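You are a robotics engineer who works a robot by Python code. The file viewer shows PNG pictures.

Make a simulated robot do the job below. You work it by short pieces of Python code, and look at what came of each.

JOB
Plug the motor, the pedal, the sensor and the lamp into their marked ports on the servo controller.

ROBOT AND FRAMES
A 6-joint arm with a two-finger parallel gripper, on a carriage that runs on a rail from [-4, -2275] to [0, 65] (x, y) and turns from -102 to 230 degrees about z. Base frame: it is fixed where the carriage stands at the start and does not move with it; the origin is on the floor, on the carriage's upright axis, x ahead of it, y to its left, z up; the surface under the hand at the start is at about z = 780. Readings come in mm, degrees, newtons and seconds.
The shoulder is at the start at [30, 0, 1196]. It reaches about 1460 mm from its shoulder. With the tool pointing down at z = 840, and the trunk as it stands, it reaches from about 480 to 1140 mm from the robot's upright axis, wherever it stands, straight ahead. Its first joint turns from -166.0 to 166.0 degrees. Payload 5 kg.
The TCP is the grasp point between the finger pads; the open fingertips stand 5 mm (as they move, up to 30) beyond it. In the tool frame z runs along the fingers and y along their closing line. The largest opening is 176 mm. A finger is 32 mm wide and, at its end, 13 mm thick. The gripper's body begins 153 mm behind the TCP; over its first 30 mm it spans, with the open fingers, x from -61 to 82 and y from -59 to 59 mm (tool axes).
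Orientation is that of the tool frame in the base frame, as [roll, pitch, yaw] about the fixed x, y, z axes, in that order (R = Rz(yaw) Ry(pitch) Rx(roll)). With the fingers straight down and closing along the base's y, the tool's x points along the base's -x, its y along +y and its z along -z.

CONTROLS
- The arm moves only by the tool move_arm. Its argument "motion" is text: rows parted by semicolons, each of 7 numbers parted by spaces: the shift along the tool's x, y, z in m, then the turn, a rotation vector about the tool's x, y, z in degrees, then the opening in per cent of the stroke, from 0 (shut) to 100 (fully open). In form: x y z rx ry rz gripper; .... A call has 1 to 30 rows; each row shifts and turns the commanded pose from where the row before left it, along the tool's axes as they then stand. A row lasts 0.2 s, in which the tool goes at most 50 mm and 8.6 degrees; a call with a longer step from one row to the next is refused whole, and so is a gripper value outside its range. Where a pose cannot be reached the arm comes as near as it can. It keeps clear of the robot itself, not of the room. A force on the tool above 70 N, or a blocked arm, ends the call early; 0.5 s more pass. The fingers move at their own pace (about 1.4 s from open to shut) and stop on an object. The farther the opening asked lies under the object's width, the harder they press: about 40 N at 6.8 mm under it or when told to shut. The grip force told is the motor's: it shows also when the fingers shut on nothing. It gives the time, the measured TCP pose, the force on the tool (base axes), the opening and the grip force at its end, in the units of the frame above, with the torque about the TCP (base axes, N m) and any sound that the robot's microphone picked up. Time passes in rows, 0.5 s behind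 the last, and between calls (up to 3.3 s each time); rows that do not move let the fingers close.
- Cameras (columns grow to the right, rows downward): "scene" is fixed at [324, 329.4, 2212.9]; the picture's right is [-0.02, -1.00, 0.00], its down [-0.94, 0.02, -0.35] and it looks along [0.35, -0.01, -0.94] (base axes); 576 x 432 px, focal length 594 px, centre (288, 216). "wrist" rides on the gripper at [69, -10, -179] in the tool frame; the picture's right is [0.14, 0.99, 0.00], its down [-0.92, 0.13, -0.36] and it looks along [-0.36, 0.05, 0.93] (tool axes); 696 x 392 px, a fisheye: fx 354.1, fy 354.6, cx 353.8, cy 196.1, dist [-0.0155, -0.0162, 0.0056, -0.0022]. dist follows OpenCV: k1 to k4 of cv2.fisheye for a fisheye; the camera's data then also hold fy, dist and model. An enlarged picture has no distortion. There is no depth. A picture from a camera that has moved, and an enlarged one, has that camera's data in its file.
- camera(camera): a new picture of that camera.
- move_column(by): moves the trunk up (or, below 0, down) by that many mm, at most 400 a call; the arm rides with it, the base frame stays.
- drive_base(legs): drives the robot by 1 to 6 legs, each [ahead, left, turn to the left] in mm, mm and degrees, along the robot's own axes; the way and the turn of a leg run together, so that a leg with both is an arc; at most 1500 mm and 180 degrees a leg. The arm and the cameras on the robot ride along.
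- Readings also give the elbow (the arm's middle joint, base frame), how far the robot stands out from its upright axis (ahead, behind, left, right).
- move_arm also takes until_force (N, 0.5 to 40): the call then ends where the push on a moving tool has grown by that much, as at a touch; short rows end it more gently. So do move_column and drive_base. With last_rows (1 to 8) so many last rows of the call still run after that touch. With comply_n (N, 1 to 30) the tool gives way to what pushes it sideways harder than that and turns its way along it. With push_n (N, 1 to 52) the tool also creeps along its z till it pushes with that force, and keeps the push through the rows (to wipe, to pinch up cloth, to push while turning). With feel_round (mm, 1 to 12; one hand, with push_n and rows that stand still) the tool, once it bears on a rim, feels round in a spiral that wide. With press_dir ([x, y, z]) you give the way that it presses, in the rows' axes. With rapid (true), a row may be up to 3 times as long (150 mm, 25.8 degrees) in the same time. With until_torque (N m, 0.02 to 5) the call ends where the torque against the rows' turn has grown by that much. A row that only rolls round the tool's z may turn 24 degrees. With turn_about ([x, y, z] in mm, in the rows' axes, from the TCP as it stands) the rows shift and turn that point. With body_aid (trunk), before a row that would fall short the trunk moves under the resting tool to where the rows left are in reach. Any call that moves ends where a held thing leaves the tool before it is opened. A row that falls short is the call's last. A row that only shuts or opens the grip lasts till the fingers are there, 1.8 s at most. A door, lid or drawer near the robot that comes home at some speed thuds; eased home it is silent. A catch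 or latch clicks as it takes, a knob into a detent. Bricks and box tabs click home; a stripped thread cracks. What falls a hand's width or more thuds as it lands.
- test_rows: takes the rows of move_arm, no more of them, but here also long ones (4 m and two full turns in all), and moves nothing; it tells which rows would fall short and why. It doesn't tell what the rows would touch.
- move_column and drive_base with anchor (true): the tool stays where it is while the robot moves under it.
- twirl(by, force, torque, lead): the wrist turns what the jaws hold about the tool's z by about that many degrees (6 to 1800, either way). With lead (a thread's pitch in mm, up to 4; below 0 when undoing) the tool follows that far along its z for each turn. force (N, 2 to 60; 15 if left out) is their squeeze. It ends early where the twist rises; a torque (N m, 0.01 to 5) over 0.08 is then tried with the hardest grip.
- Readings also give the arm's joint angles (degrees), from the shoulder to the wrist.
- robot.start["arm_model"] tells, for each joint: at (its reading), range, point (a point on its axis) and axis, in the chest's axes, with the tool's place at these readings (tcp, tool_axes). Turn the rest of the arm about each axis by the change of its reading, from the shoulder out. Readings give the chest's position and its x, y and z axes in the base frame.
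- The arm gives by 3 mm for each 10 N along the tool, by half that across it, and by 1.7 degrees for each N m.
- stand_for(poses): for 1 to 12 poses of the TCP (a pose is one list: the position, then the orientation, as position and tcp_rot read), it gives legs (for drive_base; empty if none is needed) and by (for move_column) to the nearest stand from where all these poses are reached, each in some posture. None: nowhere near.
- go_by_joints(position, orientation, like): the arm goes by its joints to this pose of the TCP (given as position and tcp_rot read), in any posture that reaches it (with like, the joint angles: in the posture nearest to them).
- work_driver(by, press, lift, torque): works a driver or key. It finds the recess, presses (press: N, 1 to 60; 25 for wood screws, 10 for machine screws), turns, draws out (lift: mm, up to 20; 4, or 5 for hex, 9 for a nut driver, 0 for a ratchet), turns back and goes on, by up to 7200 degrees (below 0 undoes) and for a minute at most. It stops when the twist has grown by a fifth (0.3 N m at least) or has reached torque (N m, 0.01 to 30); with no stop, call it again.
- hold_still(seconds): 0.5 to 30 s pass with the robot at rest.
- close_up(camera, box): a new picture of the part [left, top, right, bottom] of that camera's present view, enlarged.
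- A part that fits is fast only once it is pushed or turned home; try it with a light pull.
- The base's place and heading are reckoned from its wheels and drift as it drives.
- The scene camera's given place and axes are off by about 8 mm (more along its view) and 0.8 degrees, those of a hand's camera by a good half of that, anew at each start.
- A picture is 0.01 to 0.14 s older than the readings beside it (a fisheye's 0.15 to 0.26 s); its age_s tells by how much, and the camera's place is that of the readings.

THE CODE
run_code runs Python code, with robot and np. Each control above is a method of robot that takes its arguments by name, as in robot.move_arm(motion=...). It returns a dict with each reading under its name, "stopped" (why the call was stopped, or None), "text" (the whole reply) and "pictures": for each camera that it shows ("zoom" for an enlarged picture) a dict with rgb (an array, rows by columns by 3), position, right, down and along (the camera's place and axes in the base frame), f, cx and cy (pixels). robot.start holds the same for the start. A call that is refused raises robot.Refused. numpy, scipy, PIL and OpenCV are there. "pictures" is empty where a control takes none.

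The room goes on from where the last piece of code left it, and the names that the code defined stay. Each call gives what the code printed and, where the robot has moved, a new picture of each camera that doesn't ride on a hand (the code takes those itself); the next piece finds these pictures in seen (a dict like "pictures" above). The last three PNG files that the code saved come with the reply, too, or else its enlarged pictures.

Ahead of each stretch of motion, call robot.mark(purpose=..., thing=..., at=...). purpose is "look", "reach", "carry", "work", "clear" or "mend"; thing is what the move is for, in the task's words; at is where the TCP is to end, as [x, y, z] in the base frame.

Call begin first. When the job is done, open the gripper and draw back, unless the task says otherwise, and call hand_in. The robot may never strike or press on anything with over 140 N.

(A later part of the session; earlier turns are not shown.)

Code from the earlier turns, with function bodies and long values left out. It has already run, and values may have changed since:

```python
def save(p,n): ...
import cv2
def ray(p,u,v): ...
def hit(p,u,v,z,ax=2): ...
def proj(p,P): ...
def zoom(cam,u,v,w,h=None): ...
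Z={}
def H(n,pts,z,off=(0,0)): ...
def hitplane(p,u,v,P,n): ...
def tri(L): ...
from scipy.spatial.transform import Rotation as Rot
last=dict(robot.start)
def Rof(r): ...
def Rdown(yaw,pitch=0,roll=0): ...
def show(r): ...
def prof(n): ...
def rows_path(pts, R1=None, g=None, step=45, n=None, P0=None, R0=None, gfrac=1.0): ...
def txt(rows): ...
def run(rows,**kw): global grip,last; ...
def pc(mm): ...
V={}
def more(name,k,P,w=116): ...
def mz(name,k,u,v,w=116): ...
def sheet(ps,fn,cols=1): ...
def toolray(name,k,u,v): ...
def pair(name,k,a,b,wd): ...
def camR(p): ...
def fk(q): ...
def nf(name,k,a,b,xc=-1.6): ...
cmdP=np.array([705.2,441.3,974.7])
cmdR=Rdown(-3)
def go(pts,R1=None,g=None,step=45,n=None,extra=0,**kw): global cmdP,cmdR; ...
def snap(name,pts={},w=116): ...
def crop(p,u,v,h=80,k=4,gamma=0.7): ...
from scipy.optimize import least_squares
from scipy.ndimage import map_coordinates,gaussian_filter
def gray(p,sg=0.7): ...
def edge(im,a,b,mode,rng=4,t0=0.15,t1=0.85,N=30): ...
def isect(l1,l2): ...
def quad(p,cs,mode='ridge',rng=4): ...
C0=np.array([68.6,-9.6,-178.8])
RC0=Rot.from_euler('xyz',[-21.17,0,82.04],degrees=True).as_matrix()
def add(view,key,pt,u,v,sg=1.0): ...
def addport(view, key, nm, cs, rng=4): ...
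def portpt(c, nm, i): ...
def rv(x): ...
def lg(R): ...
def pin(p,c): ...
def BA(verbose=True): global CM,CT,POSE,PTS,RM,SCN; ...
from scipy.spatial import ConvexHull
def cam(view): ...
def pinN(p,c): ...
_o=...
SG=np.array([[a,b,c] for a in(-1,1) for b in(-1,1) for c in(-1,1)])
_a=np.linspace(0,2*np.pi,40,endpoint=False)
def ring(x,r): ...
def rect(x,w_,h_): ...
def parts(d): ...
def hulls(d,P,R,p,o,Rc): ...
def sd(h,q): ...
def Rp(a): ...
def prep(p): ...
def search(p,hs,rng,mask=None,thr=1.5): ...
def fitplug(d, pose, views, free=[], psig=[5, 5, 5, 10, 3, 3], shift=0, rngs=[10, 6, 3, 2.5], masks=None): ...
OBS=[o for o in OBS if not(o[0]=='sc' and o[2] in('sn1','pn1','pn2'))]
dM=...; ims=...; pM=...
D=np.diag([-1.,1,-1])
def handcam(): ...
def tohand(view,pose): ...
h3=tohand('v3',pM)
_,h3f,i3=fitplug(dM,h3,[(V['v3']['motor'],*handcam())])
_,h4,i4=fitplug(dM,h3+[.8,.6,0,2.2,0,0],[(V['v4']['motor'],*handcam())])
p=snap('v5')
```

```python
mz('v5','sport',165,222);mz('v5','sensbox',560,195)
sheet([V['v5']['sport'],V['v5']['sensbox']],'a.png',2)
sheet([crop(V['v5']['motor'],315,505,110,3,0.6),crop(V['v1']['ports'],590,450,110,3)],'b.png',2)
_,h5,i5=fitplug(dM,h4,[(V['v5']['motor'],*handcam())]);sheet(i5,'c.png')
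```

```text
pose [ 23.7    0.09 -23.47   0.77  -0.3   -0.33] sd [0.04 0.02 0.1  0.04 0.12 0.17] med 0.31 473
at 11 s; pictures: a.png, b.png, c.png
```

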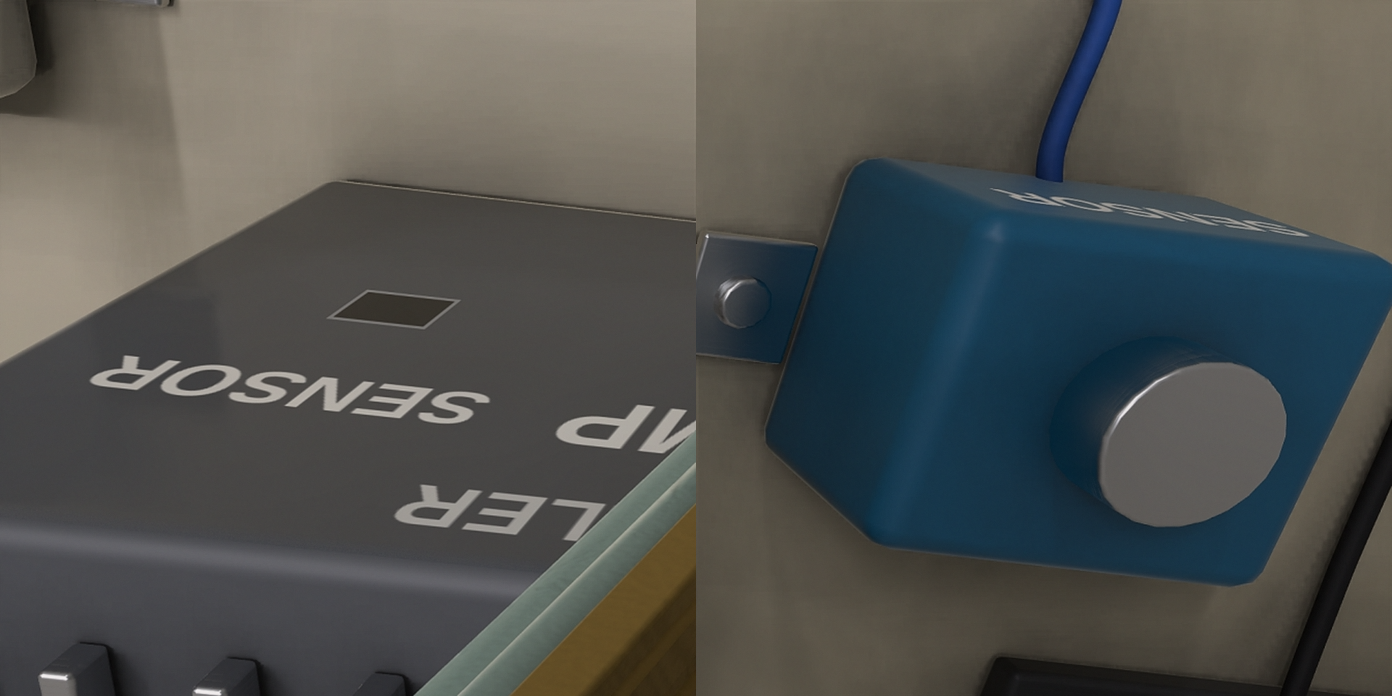

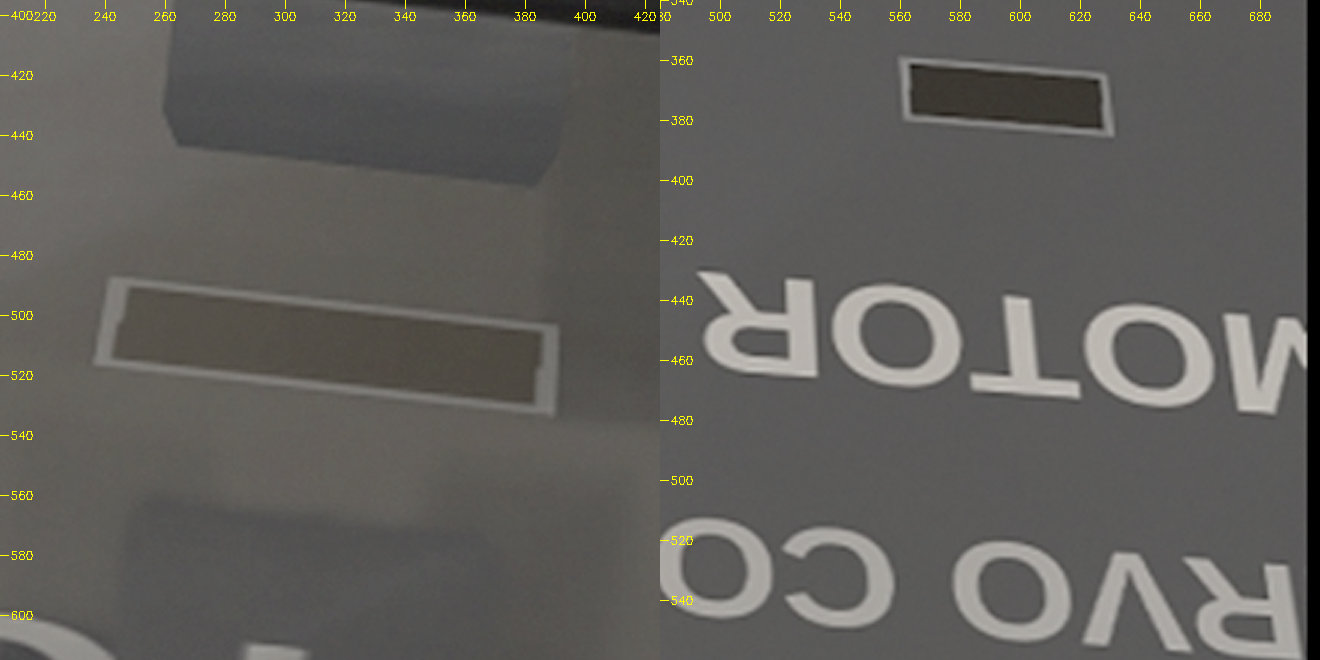

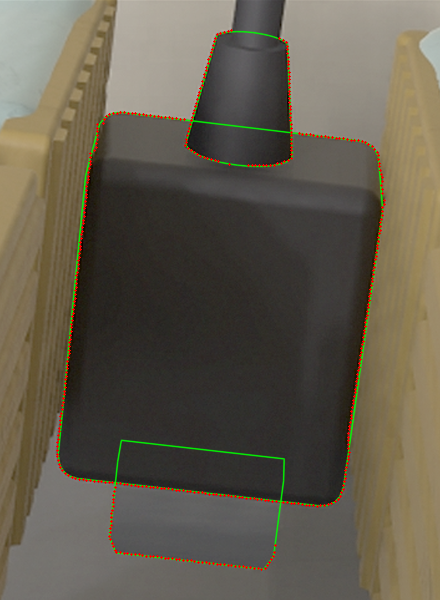

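```python
addport('v5','motor','motor',[(244,489),(388,505),(386,531),(239,515)])
addport('v5','sport','sensor',[(364,291),(458,300),(424,328),(329,318)])
add('v5','sensbox','knob',497,444,3)
BA()
def rel(view,nm,h,d):
    P,R=POSE[view];Rh=R@D
    tip=P+Rh@(h[:3]+Rp(h[3:])@[d['nl'],0,0]);c=portpt(CT,nm,4)
    ang=Rot.from_matrix(Rp([CT[3],0,0]).T@Rh@Rp(h[3:])).as_euler('ZYX',degrees=True)
    print('tip',tip,'port',c,'port-tip',c-tip,'plug yaw,pitch,roll vs port',ang);return c-tip,ang
rel('v5','motor',h5,dM)
def cray(view,k,u,v):
    o,R=cam(view);p=V[view][k];d=R@[(u+.5-p['cx'])/p['f'],(v+.5-p['cy'])/p['f'],1];return o,d/np.linalg.norm(d)
def mirror(view,k,a,b,nm):
    c=portpt(CT,nm,4);n=Rp([CT[3],0,0])[:,0];M=np.eye(3)-2*np.outer(n,n)
    o,d1=cray(view,k,*a);_,d2=cray(view,k,*b);o2=c+M@(o-c);d2=M@d2
    t=np.linalg.lstsq(np.c_[d1,-d2],o2-o,rcond=None)[0];print('port-tip by mirror',c-(o+t[0]*d1),c-(o2+t[1]*d2))
im=gray(V['v5']['motor'],1.2)
l1=edge(im,(264,443),(384,457),'edge');l2=edge(im,(252,560),(368,573),'edge',6)
yv=lambda l,u:-(l[0]*u+l[2])/l[1]
print(yv(l1,324),yv(l2,309));mirror('v5','motor',(324,yv(l1,324)),(309,yv(l2,309)),'motor')
```

```text
v5 motor [243.86 488.32 388.77 504.27 387.11 531.97 238.56 515.55]
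v5 sensor [367.27 290.1  458.04 300.15 423.3  327.7  328.65 317.28]
cost 54.8449211556855 292 
mount [ 0.31  7.74  0.15  0.26 -0.12  0.04] [0.69 0.3  3.81 0.07 0.14 0.1 ] 
scene [-3.5   3.46 -2.01 -0.57 -0.58  1.07] 
ctl [926.58 473.62 829.91  -0.08  59.91  13.7    9.85  15.94   6.31] [0.69 0.42 3.91 0.12 0.12 0.04 0.05 0.05 0.08] 
finger [15.11 25.14] [0.19 4.06]
v0 [-0.14 -0.22  0.22  0.11 -0.07  0.02]
v1 [-0.76 -0.4  -0.03 -0.43  0.09  0.09]
v2 [ 0.7  -0.67 -0.18 -0.13  0.02 -0.22]
v3 [-0.29 -0.31  0.35 -0.1   0.06  0.02]
v5 [ 0.03  0.12  0.05  0.03  0.15 -0.12]
R1 [858.56 659.02 812.55]
bot [732.48 604.68 782.03]
knob [887.11 683.55 836.16]
lampn [758.67 407.23 786.16]
lampsr [712.83 412.23 785.51]
n2 [769.84 620.14 788.36]
pn1 [771.02 345.16 789.73]
pn2 [771.19 357.81 790.19]
psr [723.49 353.29 785.98]
senssr [711.4  483.44 786.04]
sn1 [758.94 470.35 788.51]
sn2 [760.17 482.33 788.9 ]
sr [723.38 617.05 787.69]
top [760.62 626.   793.88]
top2 [733.95 627.53 794.25]
top3 [758.82 603.13 795.23]
tip [919.54 503.77 828.04] port [926.63 503.58 829.91] port-tip [ 7.08 -0.19  1.87] plug yaw,pitch,roll vs port [-0.17 -0.15 -0.3 ]
450.479784220826 566.6625973681856
port-tip by mirror [ 7.14 -0.27  0.19] [ 7.14 -0.11  0.19]
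at 11 s; pictures: none, as the robot has not moved
```

```python
robot.mark(purpose='work',thing='motor plug into the MOTOR port',at=[904,503.8,852.4])
go([[888,503.8,852.4],[890,503.8,852.4],[892,503.8,852.4],[904,503.8,852.4]],Rdown(-0.8),step=1.6,until_force=14)
p=snap('v6');mz('v6','motor',341,212)
sheet([V['v5']['motor'],V['v6']['motor']],'b.png',2)
```

```text
{'time': 14.4, 'position': [900.2, 503.5, 852.2], 'tcp_rot': [-179.8, -0.7, 179.0], 'contact_force': [-11.3, -0.9, 1.0], 'wrist_torque': [-0.03, 0.2, -0.02], 'grip_width': 24.5, 'finger_force': 39.7, 'stopped': None}
cmd [904.  503.8 852.4] meas-cmd [-3.8 -0.3 -0.2] [-0.19  0.7  -0.2 ]
at 14 s; pictures: scene, b.png
```

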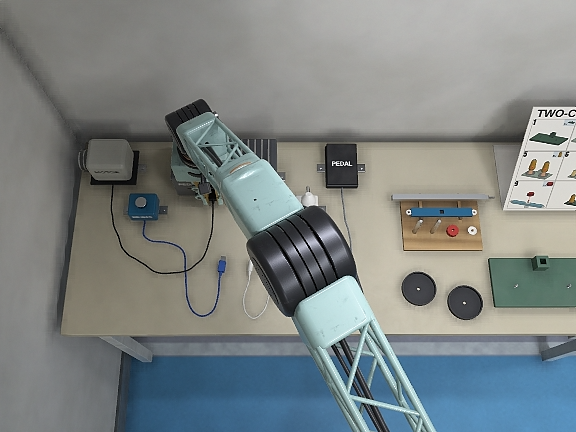

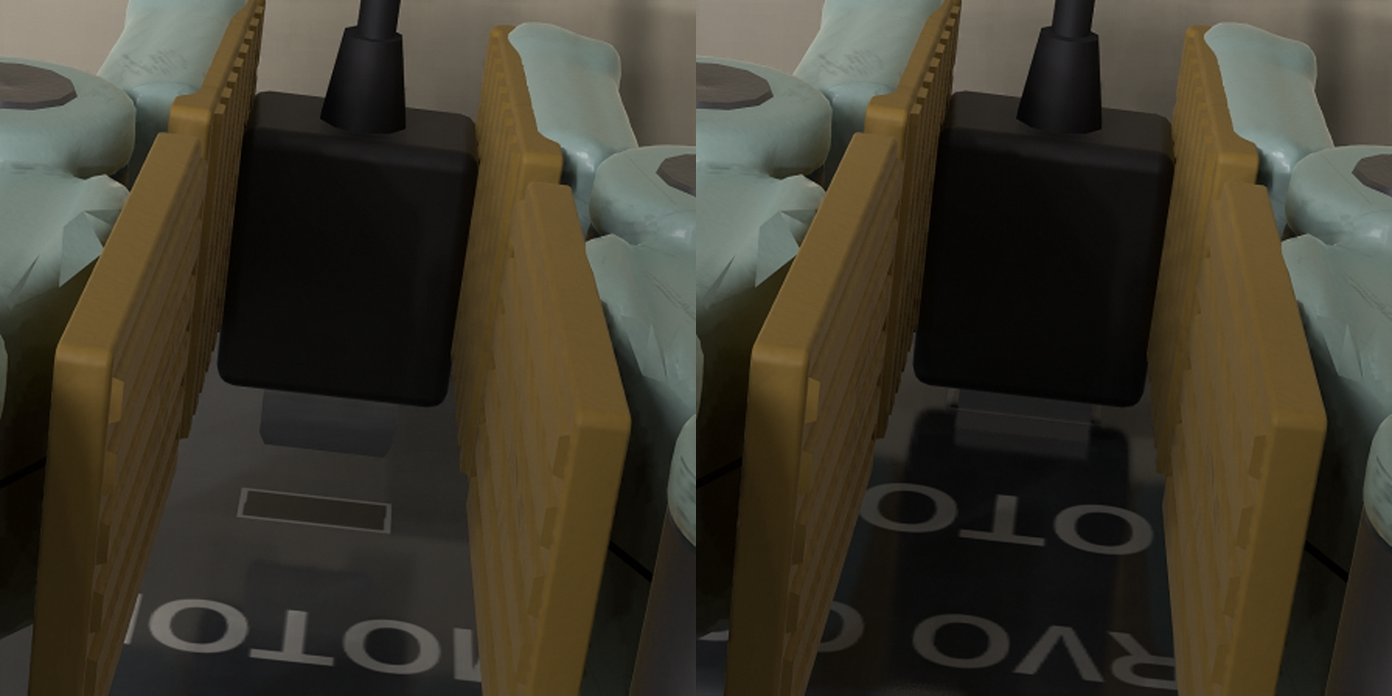

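```python
go([[909,503.8,852.4]],Rdown(-0.8,-0.5),step=1.3,until_force=18)
p=snap('v7');mz('v7','motor',341,212)
sheet([crop(V['v6']['motor'],330,430,160,2,0.55),crop(V['v7']['motor'],330,430,160,2,0.55)],'b.png',2)
```

```text
{'time': 16.0, 'position': [903.7, 503.5, 851.8], 'tcp_rot': [-179.7, -0.3, 179.1], 'contact_force': [-15.6, -1.9, 2.0], 'wrist_torque': [-0.05, 0.26, 0.06], 'grip_width': 24.0, 'finger_force': 39.6, 'stopped': None}
  > heard: snap
cmd [909.  503.8 852.4] meas-cmd [-5.3 -0.3 -0.6] [-0.29  0.8  -0.1 ]
at 16 s; pictures: scene, b.png
```

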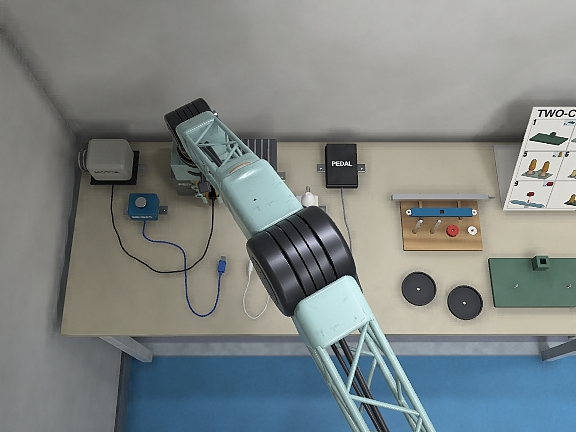

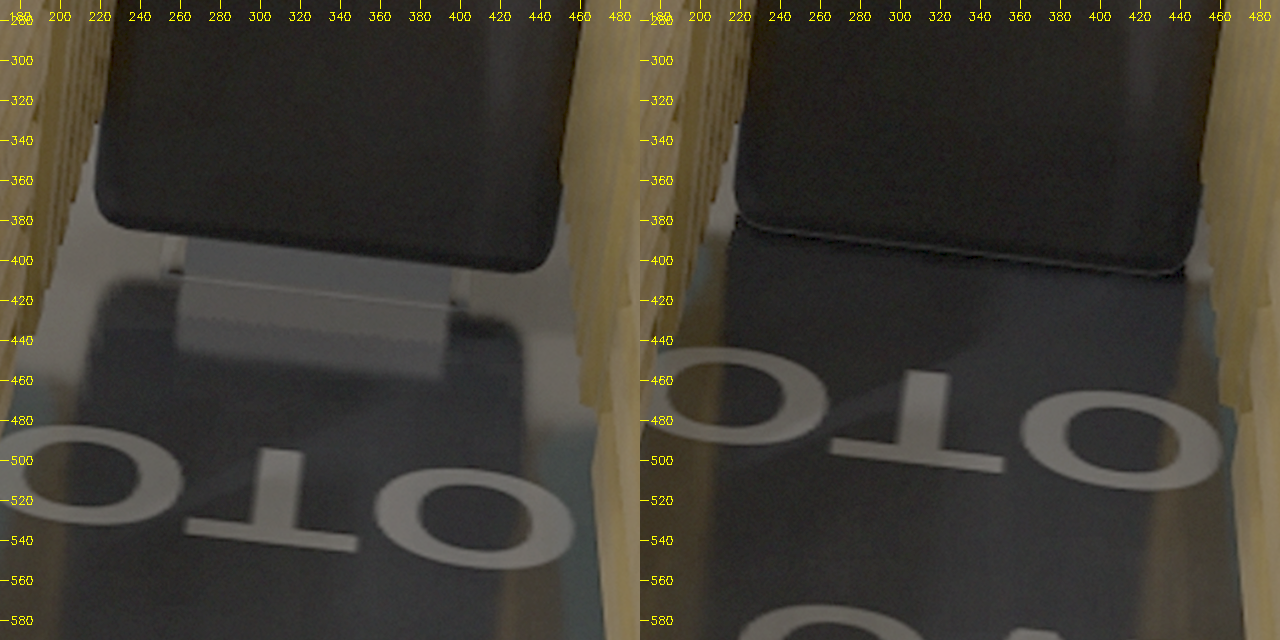

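```python
robot.mark(purpose='work',thing='motor plug, light pull to check',at=[903,503.8,852.4])
go([[902.7,503.7,852.4]],Rdown(-0.8,-0.2),step=2.5,extra=2)
p=snap('v8');mz('v8','motor',341,212)
sheet([crop(V['v7']['motor'],330,430,160,2,0.55),crop(V['v8']['motor'],330,430,160,2,0.55)],'b.png',2)
dB=dict(L=28,W=17,H=14,r=1.7,nl=12,nw=12,nh=8,tl=1.5,ty=1,tz=1,rl=9,r1=4.3,r2=2.9)
dB,pS,ims=fitplug(dB,[748,478,786,-8,0,0],[(V[v]['sensor'],*cam(v)) for v in ['v2','v3']]+[(Z['sensor'],*SCN)],free=[k for k in dB],shift=.3,rngs=[14,10,6,3,2.5])
sheet(ims,'a.png',3)
dP,pP,ims=fitplug(dB,[760,352,786,-2,0,0],[(V[v]['lamp'],*cam(v)) for v in ['v2','v3']]+[(Z['pedal'],*SCN)],free=[k for k in dB],shift=.3,rngs=[10,6,3,2.5])
sheet(ims,'c.png',3)
```

```text
{'time': 17.3, 'position': [903.4, 503.3, 851.6], 'tcp_rot': [-180.0, 0.3, 179.1], 'contact_force': [2.4, 1.5, -2.4], 'wrist_torque': [0.04, 0.03, 0.05], 'grip_width': 24.0, 'finger_force': 39.7, 'stopped': None}
  > mean force: [3.16, 2.74, -2.2]
cmd [902.7 503.7 852.4] meas-cmd [ 0.7 -0.4 -0.8] [-0.  -0.1 -0.1]
pose [748.06 478.84 786.25  -7.26  -0.16   0.24] sd [0.24 0.26 0.73 0.06 0.11 0.31] med 0.12 888
{'L': 27.95, 'W': 17.0, 'H': 14.3, 'r': 2.15, 'nl': 13.09, 'nw': 11.82, 'nh': 8.0, 'tl': 1.92, 'ty': 0.74, 'tz': 2.49, 'rl': 7.95, 'r1': 4.4, 'r2': 3.14} [ 0.07 -0.05 -0.3  -0.08  0.2   0.43  0.01 -0.1  -0.01]
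pose [759.01 352.58 786.18  -1.98  -1.74   1.07] sd [0.24 0.46 0.47 0.1  0.14 0.36] med 0.43 637
{'L': 25.8, 'W': 14.45, 'H': 13.32, 'r': -0.59, 'nl': 14.01, 'nw': 11.74, 'nh': 8.19, 'tl': 1.82, 'ty': 0.66, 'tz': 2.44, 'rl': 9.52, 'r1': 3.94, 'r2': 2.17} [-0.02 -0.14 -0.05  0.05 -0.02  0.04 -0.01  0.2   0.03]
at 17 s; pictures: scene, b.png, a.png, c.png
```

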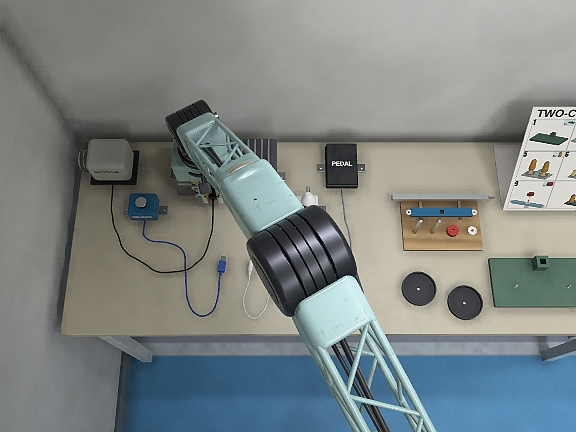

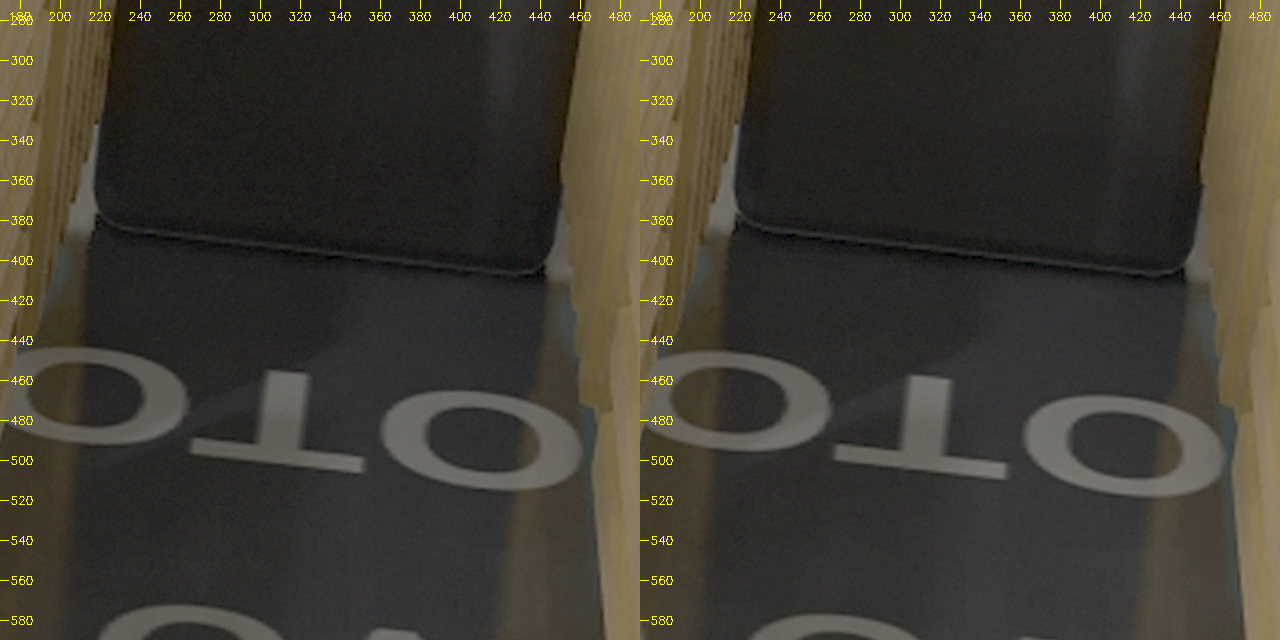

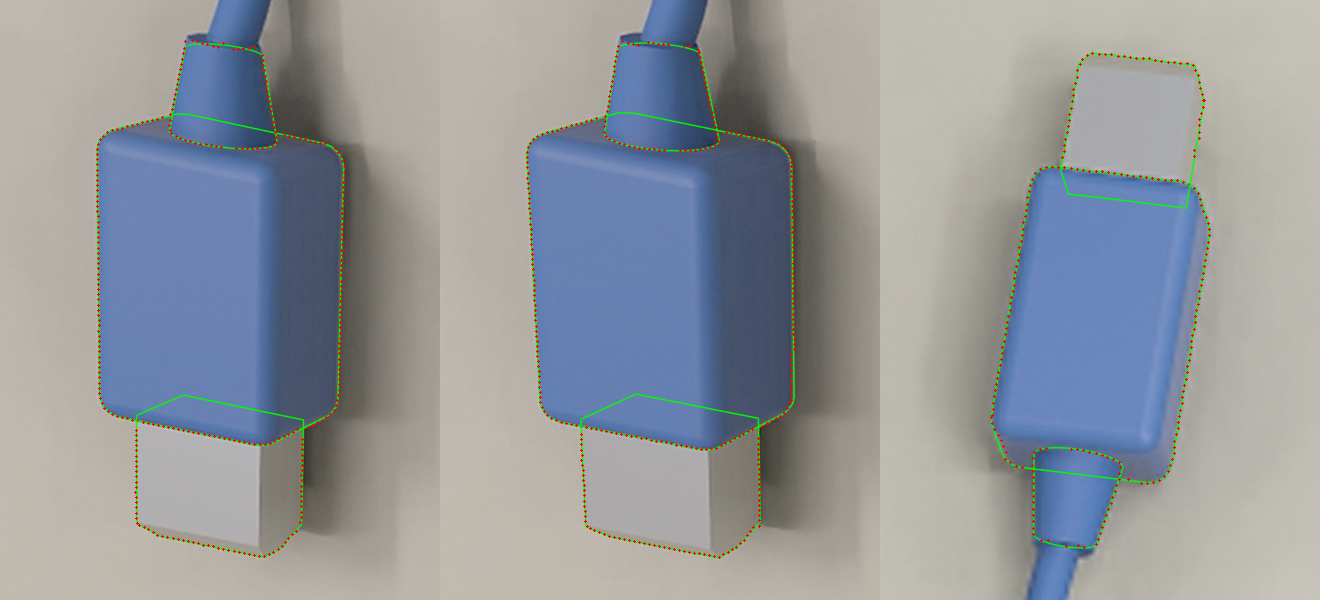

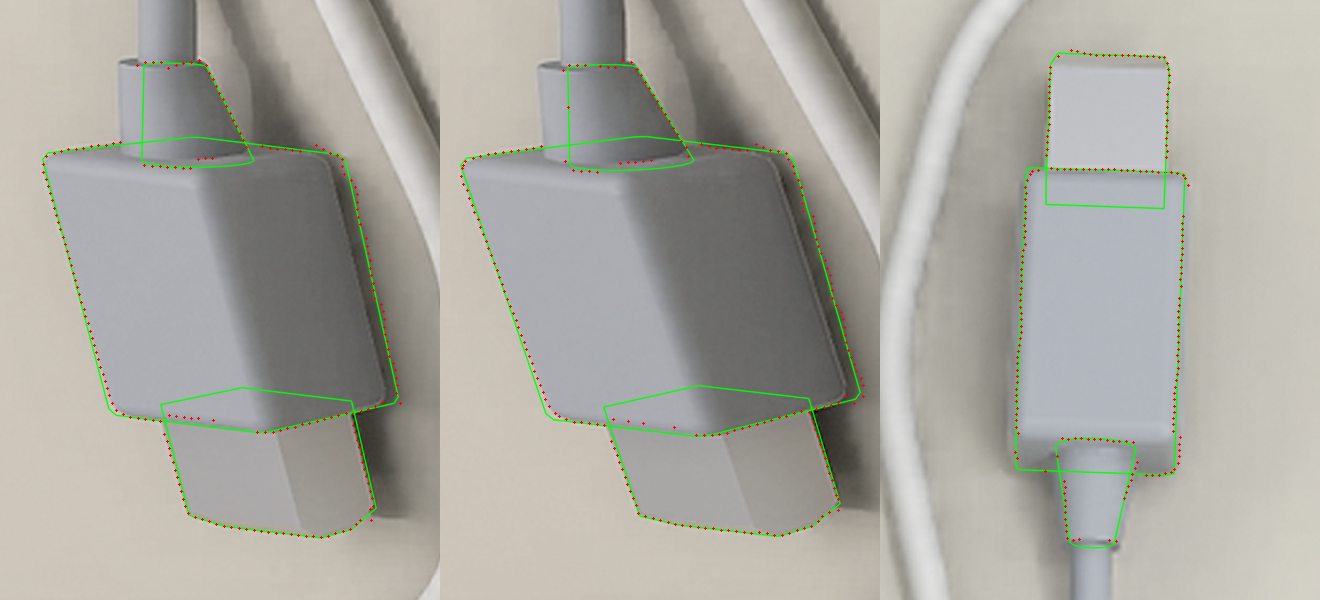

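```python
dB.update(rl=9.05,r1=4.35,r2=2.88,r=1.8,H=14.0,W=16.8,tz=1.5,nl=13.0)
_,pP,ims=fitplug(dB,[759.6,352,786.2,-1.8,0,0],[(V[v]['lamp'],*cam(v)) for v in ['v2','v3']]+[(Z['pedal'],*SCN)],psig=[3,3,.3,3,.1,.1],shift=.3,rngs=[5,3,2.5])
sheet(ims,'c.png',3)
G=pP[:3]+Rp([pP[3],0,0])@[-22.5,0,0];print(G)
robot.mark(purpose='clear',thing='motor plug',at=[895,500,885])
pts=[[900,504,925],[G[0]+15,G[1]+12,915],[G[0],G[1],835]];R1=Rdown(pP[3]-.7)
rows=[[0]*6+[pc(34)]]+rows_path(pts,R1,pc(34),step=40,P0=cmdP,R0=cmdR)
print(np.cumsum(np.array(rows)[:5,:3],0)*1000)
run(rows[:1])
robot.mark(purpose='reach',thing='pedal plug',at=[float(G[0]),float(G[1]),810])
go(pts,R1,step=36,extra=1)
p=snap('v9');mz('v9','plug',343,178);save(p,'a.png');save(V['v9']['plug'],'b.png')
```

```text
pose [760.14 351.89 785.83  -2.2   -0.09   0.39] sd [0.22 0.4  0.34 0.1  0.1  0.33] med 0.37 617
[737.65 352.76 785.83]
[[  0.     0.     0.  ]
 [  0.62  -0.36  -6.42]
 [  7.16  -6.09 -23.52]
 [ 26.9  -24.63 -40.63]
 [ 54.18 -50.95 -48.48]]
{'time': 18.5, 'position': [903.4, 503.3, 851.6], 'tcp_rot': [-179.9, 0.4, 179.3], 'contact_force': [-0.4, -0.4, 0.1], 'wrist_torque': [0.05, 0.0, -0.01], 'grip_width': 33.7, 'finger_force': 0.1, 'stopped': None}
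  > mean force: [0.02, 0.27, -0.03]
{'time': 21.2, 'position': [737.8, 353.0, 835.6], 'tcp_rot': [-180.0, 0.0, 177.0], 'contact_force': [-0.7, 0.0, 0.7], 'wrist_torque': [-0.02, -0.04, -0.01], 'grip_width': 33.7, 'finger_force': 0.1, 'stopped': None}
cmd [737.65 352.76 835.  ] meas-cmd [0.15 0.24 0.6 ] [-0.   0.  -0.1]
at 21 s; pictures: scene, c.png, a.png, b.png
```

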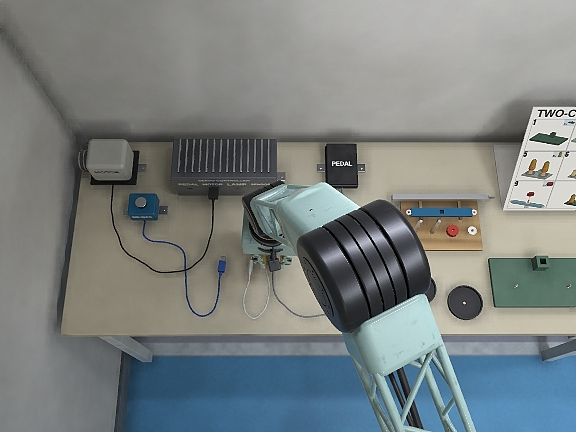

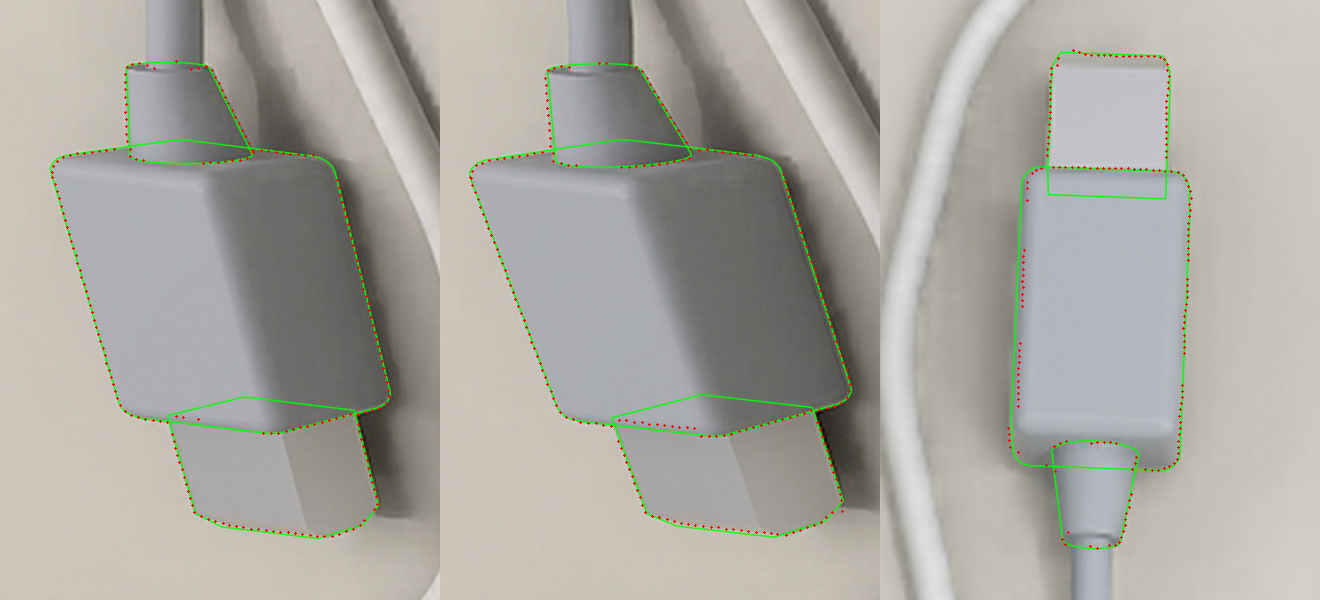

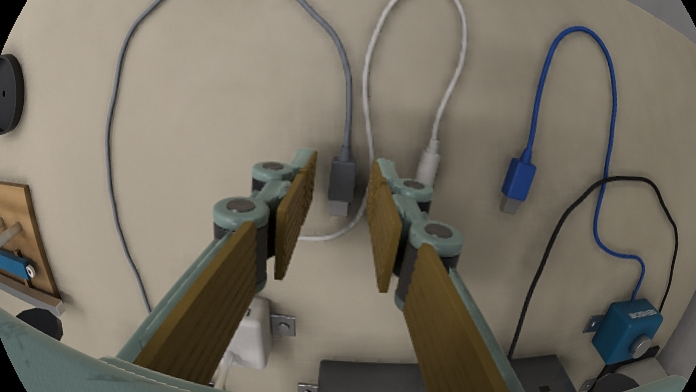

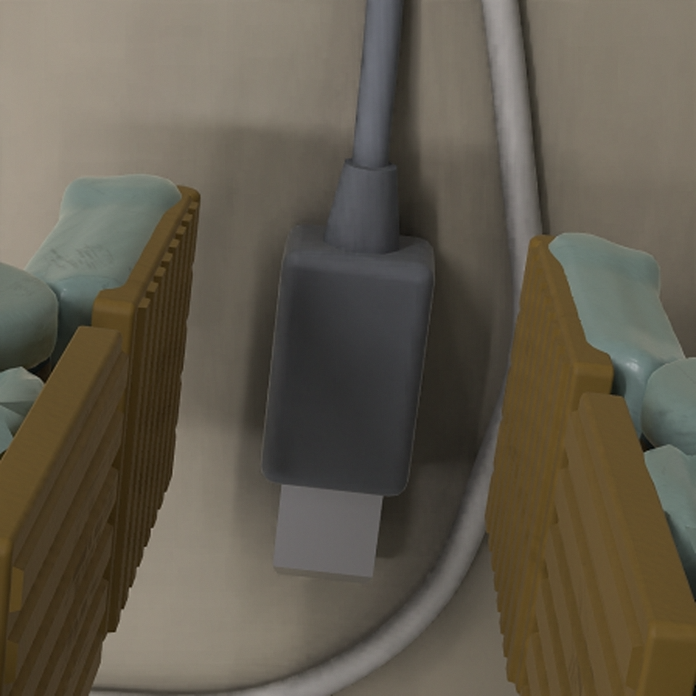

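```python
mz('v9','sensor',519,182)
POSE['v9']=V['v9']['cmd']
_,h9,i9=fitplug(dB,tohand('v9',pP),[(V['v9']['plug'],*handcam())])
dB2,pS,ims=fitplug(dB,pS,[(V[v]['sensor'],*cam(v)) for v in ['v2','v3','v9']],free=[k for k in dB],shift=.6,rngs=[8,5,3,2.5])
sheet(i9+ims,'a.png',4)
print(tohand('v9',pP))
# motor lead in 3D from scene + wrist
sc2=zoom('scene',175,235,160);save(sc2,'b.png')
save(mz('v9','mlead',585,270,200),'c.png')
```

```text
pose [ 20.79   0.21 -46.41   0.9    2.65  -0.51] sd [0.1  0.03 0.22 0.05 0.19 0.3 ] med 0.6 374
pose [747.94 478.69 785.95  -7.22  -0.22   0.93] sd [0.53 0.39 0.78 0.03 0.06 0.34] med 0.14 995
{'L': 27.98, 'W': 16.96, 'H': 14.19, 'r': 2.09, 'nl': 13.13, 'nw': 11.79, 'nh': 8.05, 'tl': 1.96, 'ty': 0.74, 'tz': 2.59, 'rl': 8.56, 'r1': 4.42, 'r2': 3.04} [-0.1  -0.13 -0.49 -0.27  0.16  0.29  0.61 -0.02  0.07]
[ 22.5    0.27 -49.17   0.7   -0.09   0.39]
at 21 s; pictures: a.png, b.png, c.png
```

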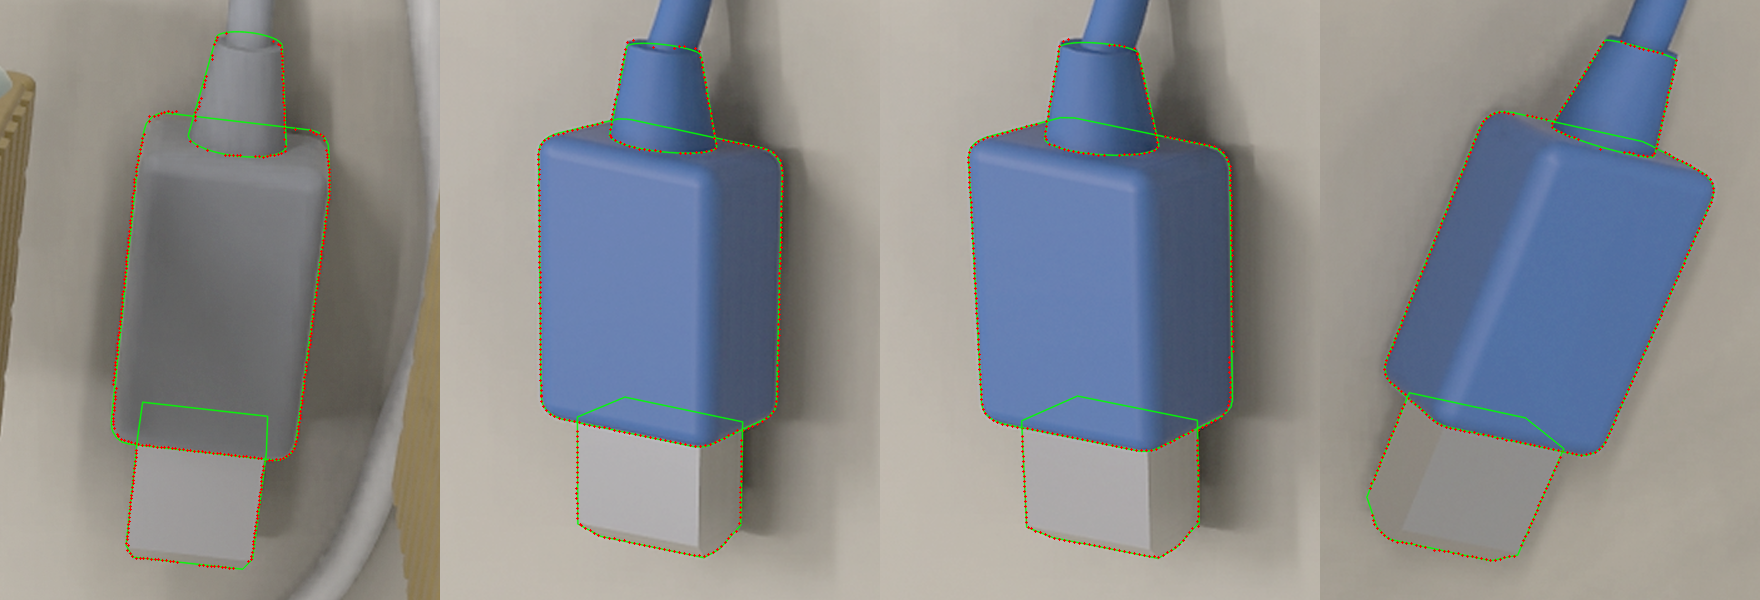

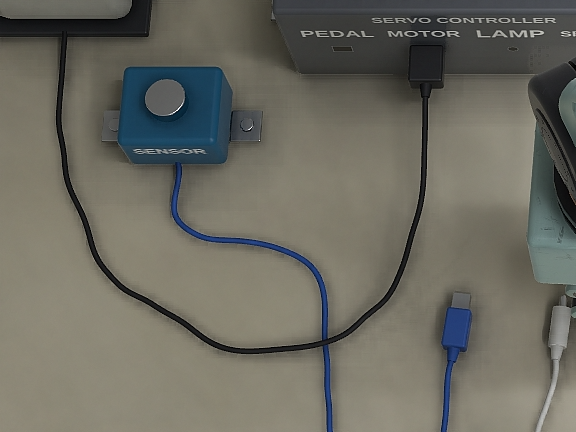

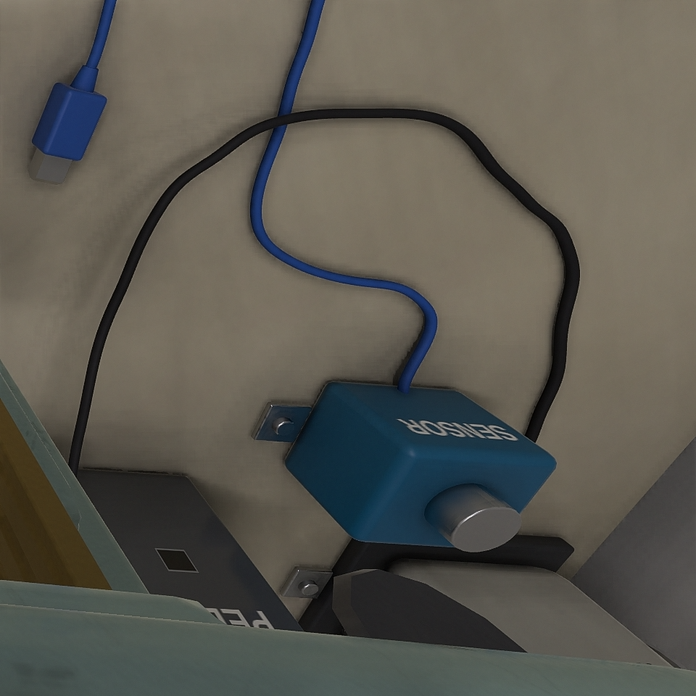

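```python
go([[737.2,353.0,810.0]],g=pc(27),step=6,until_force=4,extra=1)
snap('v10');mz('v10','plug',343,188);mz('v10','sensor',535,197)
r=run([[0]*6+[0]])
p=snap('v11');mz('v11','plug',343,188)
sheet([V['v10']['plug'],V['v11']['plug']],'b.png',2)
```

```text
{'time': 24.0, 'position': [736.9, 353.3, 814.1], 'tcp_rot': [-180.0, 0.0, 177.0], 'contact_force': [-0.5, -1.1, 1.0], 'wrist_torque': [0.05, 0.02, 0.0], 'grip_width': 27.0, 'finger_force': 0.1, 'stopped': "stopped in row 8: the force on the tool changed by as much as was asked; the commanded pose now lies on the row's line, as far along as the tool got"}
  > stopped in row 8: the force on the tool changed by as much as was asked; the commanded pose now lies on the row's line, as far along as the tool got
cmd [736.9 353.3 814.1] meas-cmd [0. 0. 0.] [-0.   0.  -0.1]
{'time': 24.8, 'position': [736.9, 353.3, 814.1], 'tcp_rot': [-180.0, 0.0, 177.0], 'contact_force': [0.0, 0.4, -0.3], 'wrist_torque': [0.0, 0.04, 0.02], 'grip_width': 17.1, 'finger_force': 39.6, 'stopped': None}
  > mean force: [0.13, -0.18, 0.8]
at 25 s; pictures: scene, b.png
```

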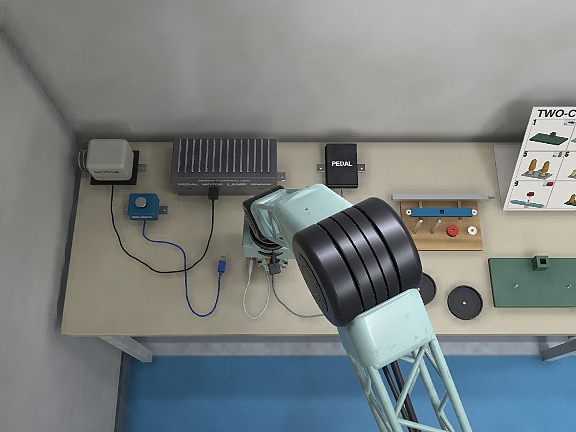

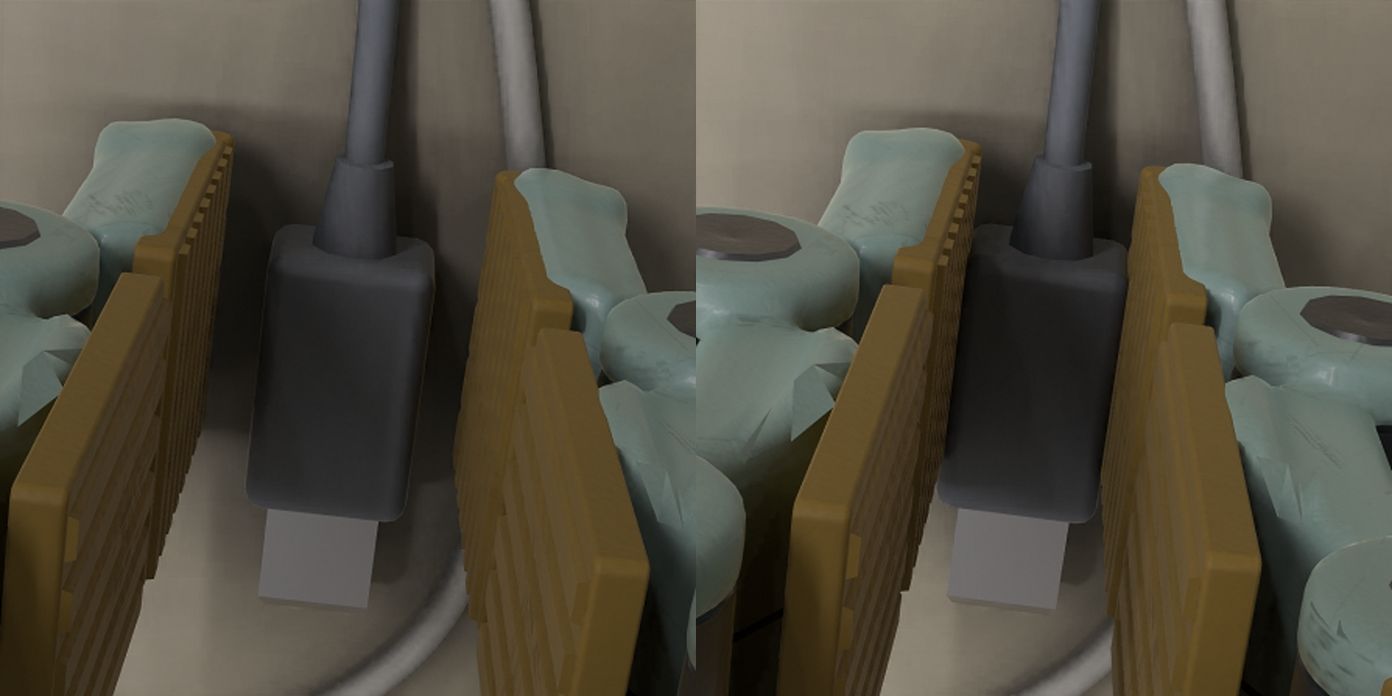

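```python
print(fk(last['joint angles'])[0]+last['chest position'],V['v11']['full']['position']-camR(V['v11']['full'])@RC0.T@C0)
print(fk(V['v9']['r']['joint angles'])[0]+last['chest position'],V['v9']['full']['position']-camR(V['v9']['full'])@RC0.T@C0)
dB=dict(dB2,rl=9.05,r2=2.9)
_,a9,_=fitplug(dB,tohand('v9',pS),[(V['v9']['sensor'],*handcam())])
_,a10,_=fitplug(dB,a9+[.5,-.2,21.3,0,0,0],[(V['v10']['sensor'],*handcam())])
_,h9,i9=fitplug(dB,[22,.2,-49,.9,0,0],[(V['v9']['plug'],*handcam())],psig=[3,3,3,3,.05,.1],rngs=[5,3,2.5])
_,h10,i10=fitplug(dB,[22.5,0,-28,.9,0,0],[(V['v10']['plug'],*handcam())],psig=[3,3,3,3,.05,.1],rngs=[8,5,3,2.5])
_,h11,i11=fitplug(dB,h10,[(V['v11']['plug'],*handcam())],rngs=[5,3,2.5])
sheet(i9+i10+i11,'a.png',3)
```

```text
[736.43 352.41 812.  ] [738.19 351.32 813.67]
[738.12 352.95 835.45] [738.62 351.28 835.22]
pose [  3.27 126.23 -49.02  -4.36  -0.3    1.39] sd [0.06 0.1  0.17 0.14 0.22 0.61] med 0.11 347
pose [  4.17 126.43 -27.63  -4.39  -0.28   0.74] sd [0.05 0.09 0.15 0.13 0.2  0.63] med 0.14 361
pose [ 21.77   0.27 -48.03   0.88   0.05  -0.04] sd [0.08 0.02 0.2  0.04 0.12 0.12] med 0.61 376
pose [ 22.89   0.32 -27.81   0.78   2.45  -0.29] sd [0.08 0.02 0.18 0.05 0.26 0.26] med 0.82 425
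pose [ 24.13  -0.17 -30.75  -0.39  -0.39  -0.25] sd [0.08 0.03 0.19 0.06 0.16 0.29] med 0.73 388
at 25 s; pictures: a.png
```

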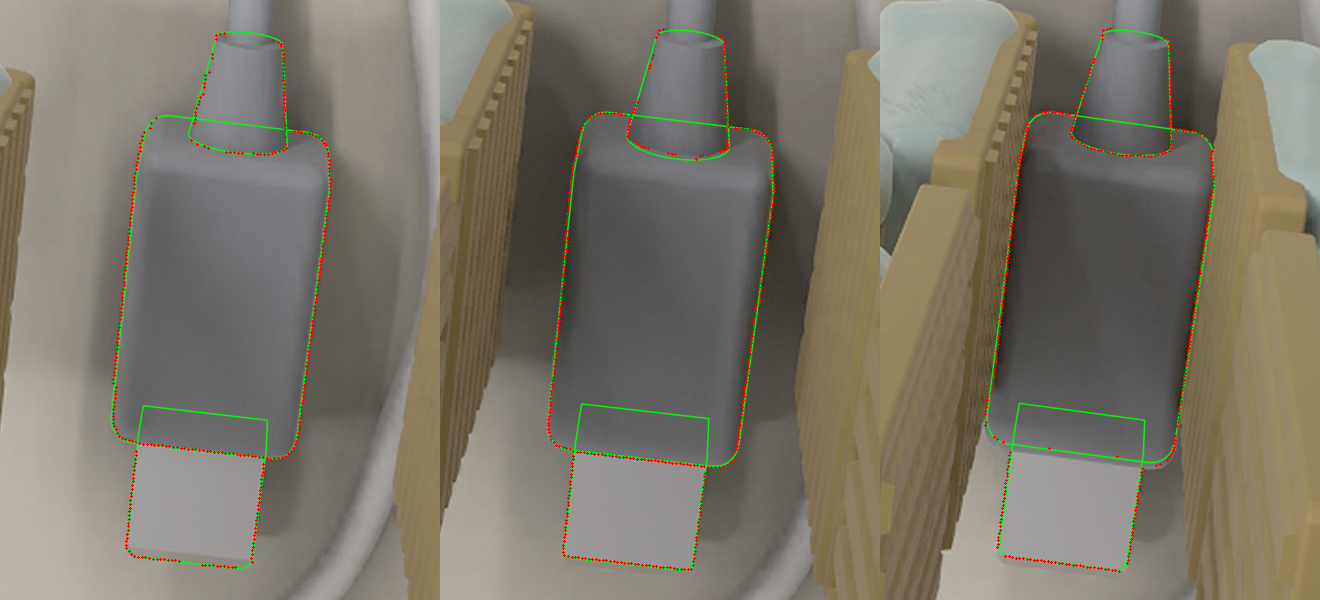

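```python
cmdP=np.array([737.27,352.96,813.5])
robot.mark(purpose='carry',thing='pedal plug',at=[885,564,856.4])
pts=[[742,356,915],[850,430,905],[880,580,915],[885,564,856.4]]
rows=rows_path(pts,cmdR,step=36,P0=cmdP,R0=cmdR);print(cmdP+np.cumsum(np.array(rows)[:,:3],0)*1000@cmdR.T)
go(pts,Rdown(0.3),step=36,extra=2)
p=snap('v12');mz('v12','plug',341,212)
save(p,'a.png');save(V['v12']['plug'],'b.png')
```

```text
[[737.64 353.21 818.92]
 [740.31 355.1  834.88]
 [750.25 363.04 858.73]
 [768.61 380.22 879.23]
 [788.91 402.54 891.47]
 [808.58 427.65 898.25]
 [826.87 454.48 901.36]
 [843.57 482.5  901.52]
 [858.6  511.31 898.62]
 [871.85 540.11 891.11]
 [881.06 560.89 876.77]
 [884.44 564.97 861.72]
 [885.   564.   856.4 ]]
{'time': 27.8, 'position': [884.8, 565.1, 854.4], 'tcp_rot': [179.9, 0.0, -179.7], 'contact_force': [-0.1, 1.0, -0.6], 'wrist_torque': [0.01, -0.01, 0.01], 'grip_width': 17.1, 'finger_force': 39.9, 'stopped': None}
  > mean force: [0.11, -0.22, -0.38]
cmd [885.  564.  856.4] meas-cmd [-0.2  1.1 -2. ] [0.1 0.  0. ]
at 28 s; pictures: scene, a.png, b.png
```

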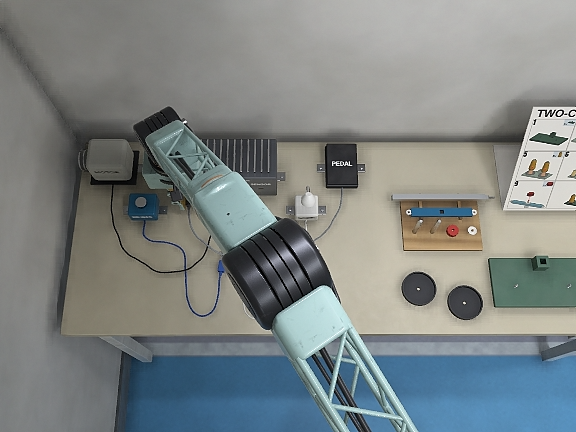

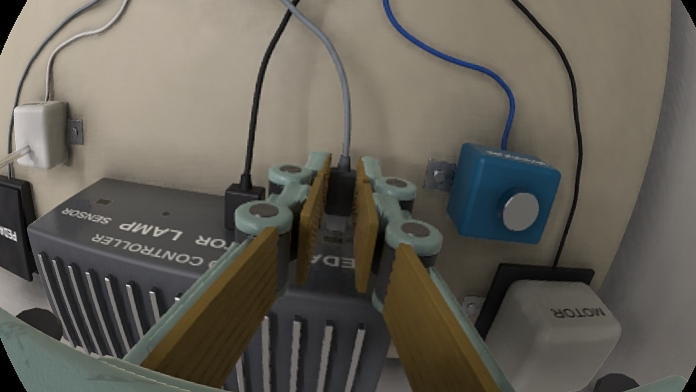

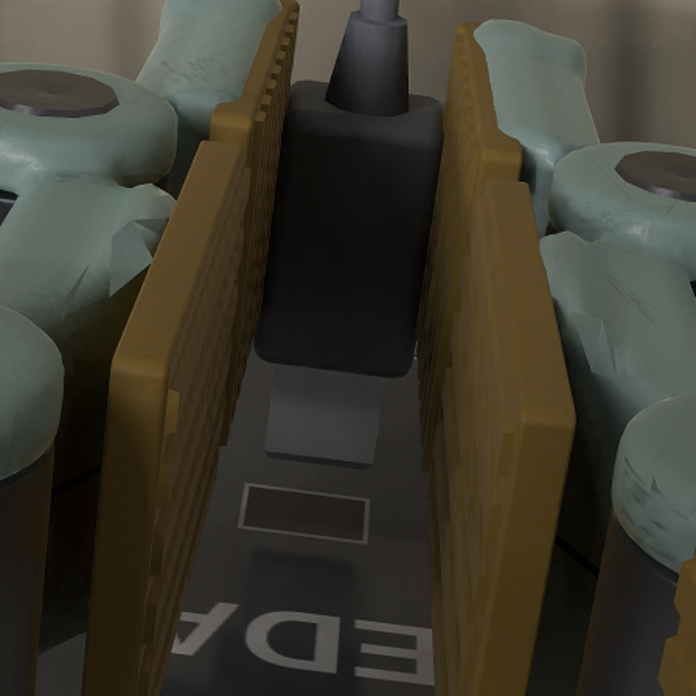

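```python
mz('v12','sport',135,208);POSE['v12']=V['v12']['cmd']
def predport(view,k,nm): o,R=cam(view);return np.array([pin(V[view][k],R.T@(portpt(CT,nm,i)-o)) for i in range(5)])
print(predport('v12','sport','sensor'),predport('v12','sport','lamp')[4],predport('v12','plug','pedal'))
print(fk(last['joint angles'])[0]+last['chest position'],V['v12']['full']['position']-camR(V['v12']['full'])@RC0.T@C0)
def stretch(o):
    lo,hi=np.percentile(o,[1,97]);return np.clip((o.astype(float)-lo)/(hi-lo)*255,0,255).astype(np.uint8)
sheet([stretch(crop(V['v12']['plug'],310,505,100,4,0.6))],'a.png');save(V['v12']['sport'],'b.png')
_,h12,i12=fitplug(dB,[22.9,-.2,-27.8,-.4,0,0],[(V['v12']['plug'],*handcam())],rngs=[4,3,2.5]);sheet(i12,'c.png')
```

```text
[[198.52 293.59]
 [279.43 304.28]
 [234.78 326.18]
 [150.32 315.1 ]
 [216.3  309.57]] [573.01 356.53] [[249.2  475.17]
 [369.72 491.09]
 [367.01 533.65]
 [241.59 517.2 ]
 [307.02 503.87]]
[884.14 563.98 852.94] [887.21 563.3  854.26]
pose [ 23.93  -0.19 -30.34  -0.28   0.07  -1.75] sd [0.1  0.02 0.23 0.05 0.17 0.26] med 0.63 314
at 28 s; pictures: a.png, b.png, c.png
```

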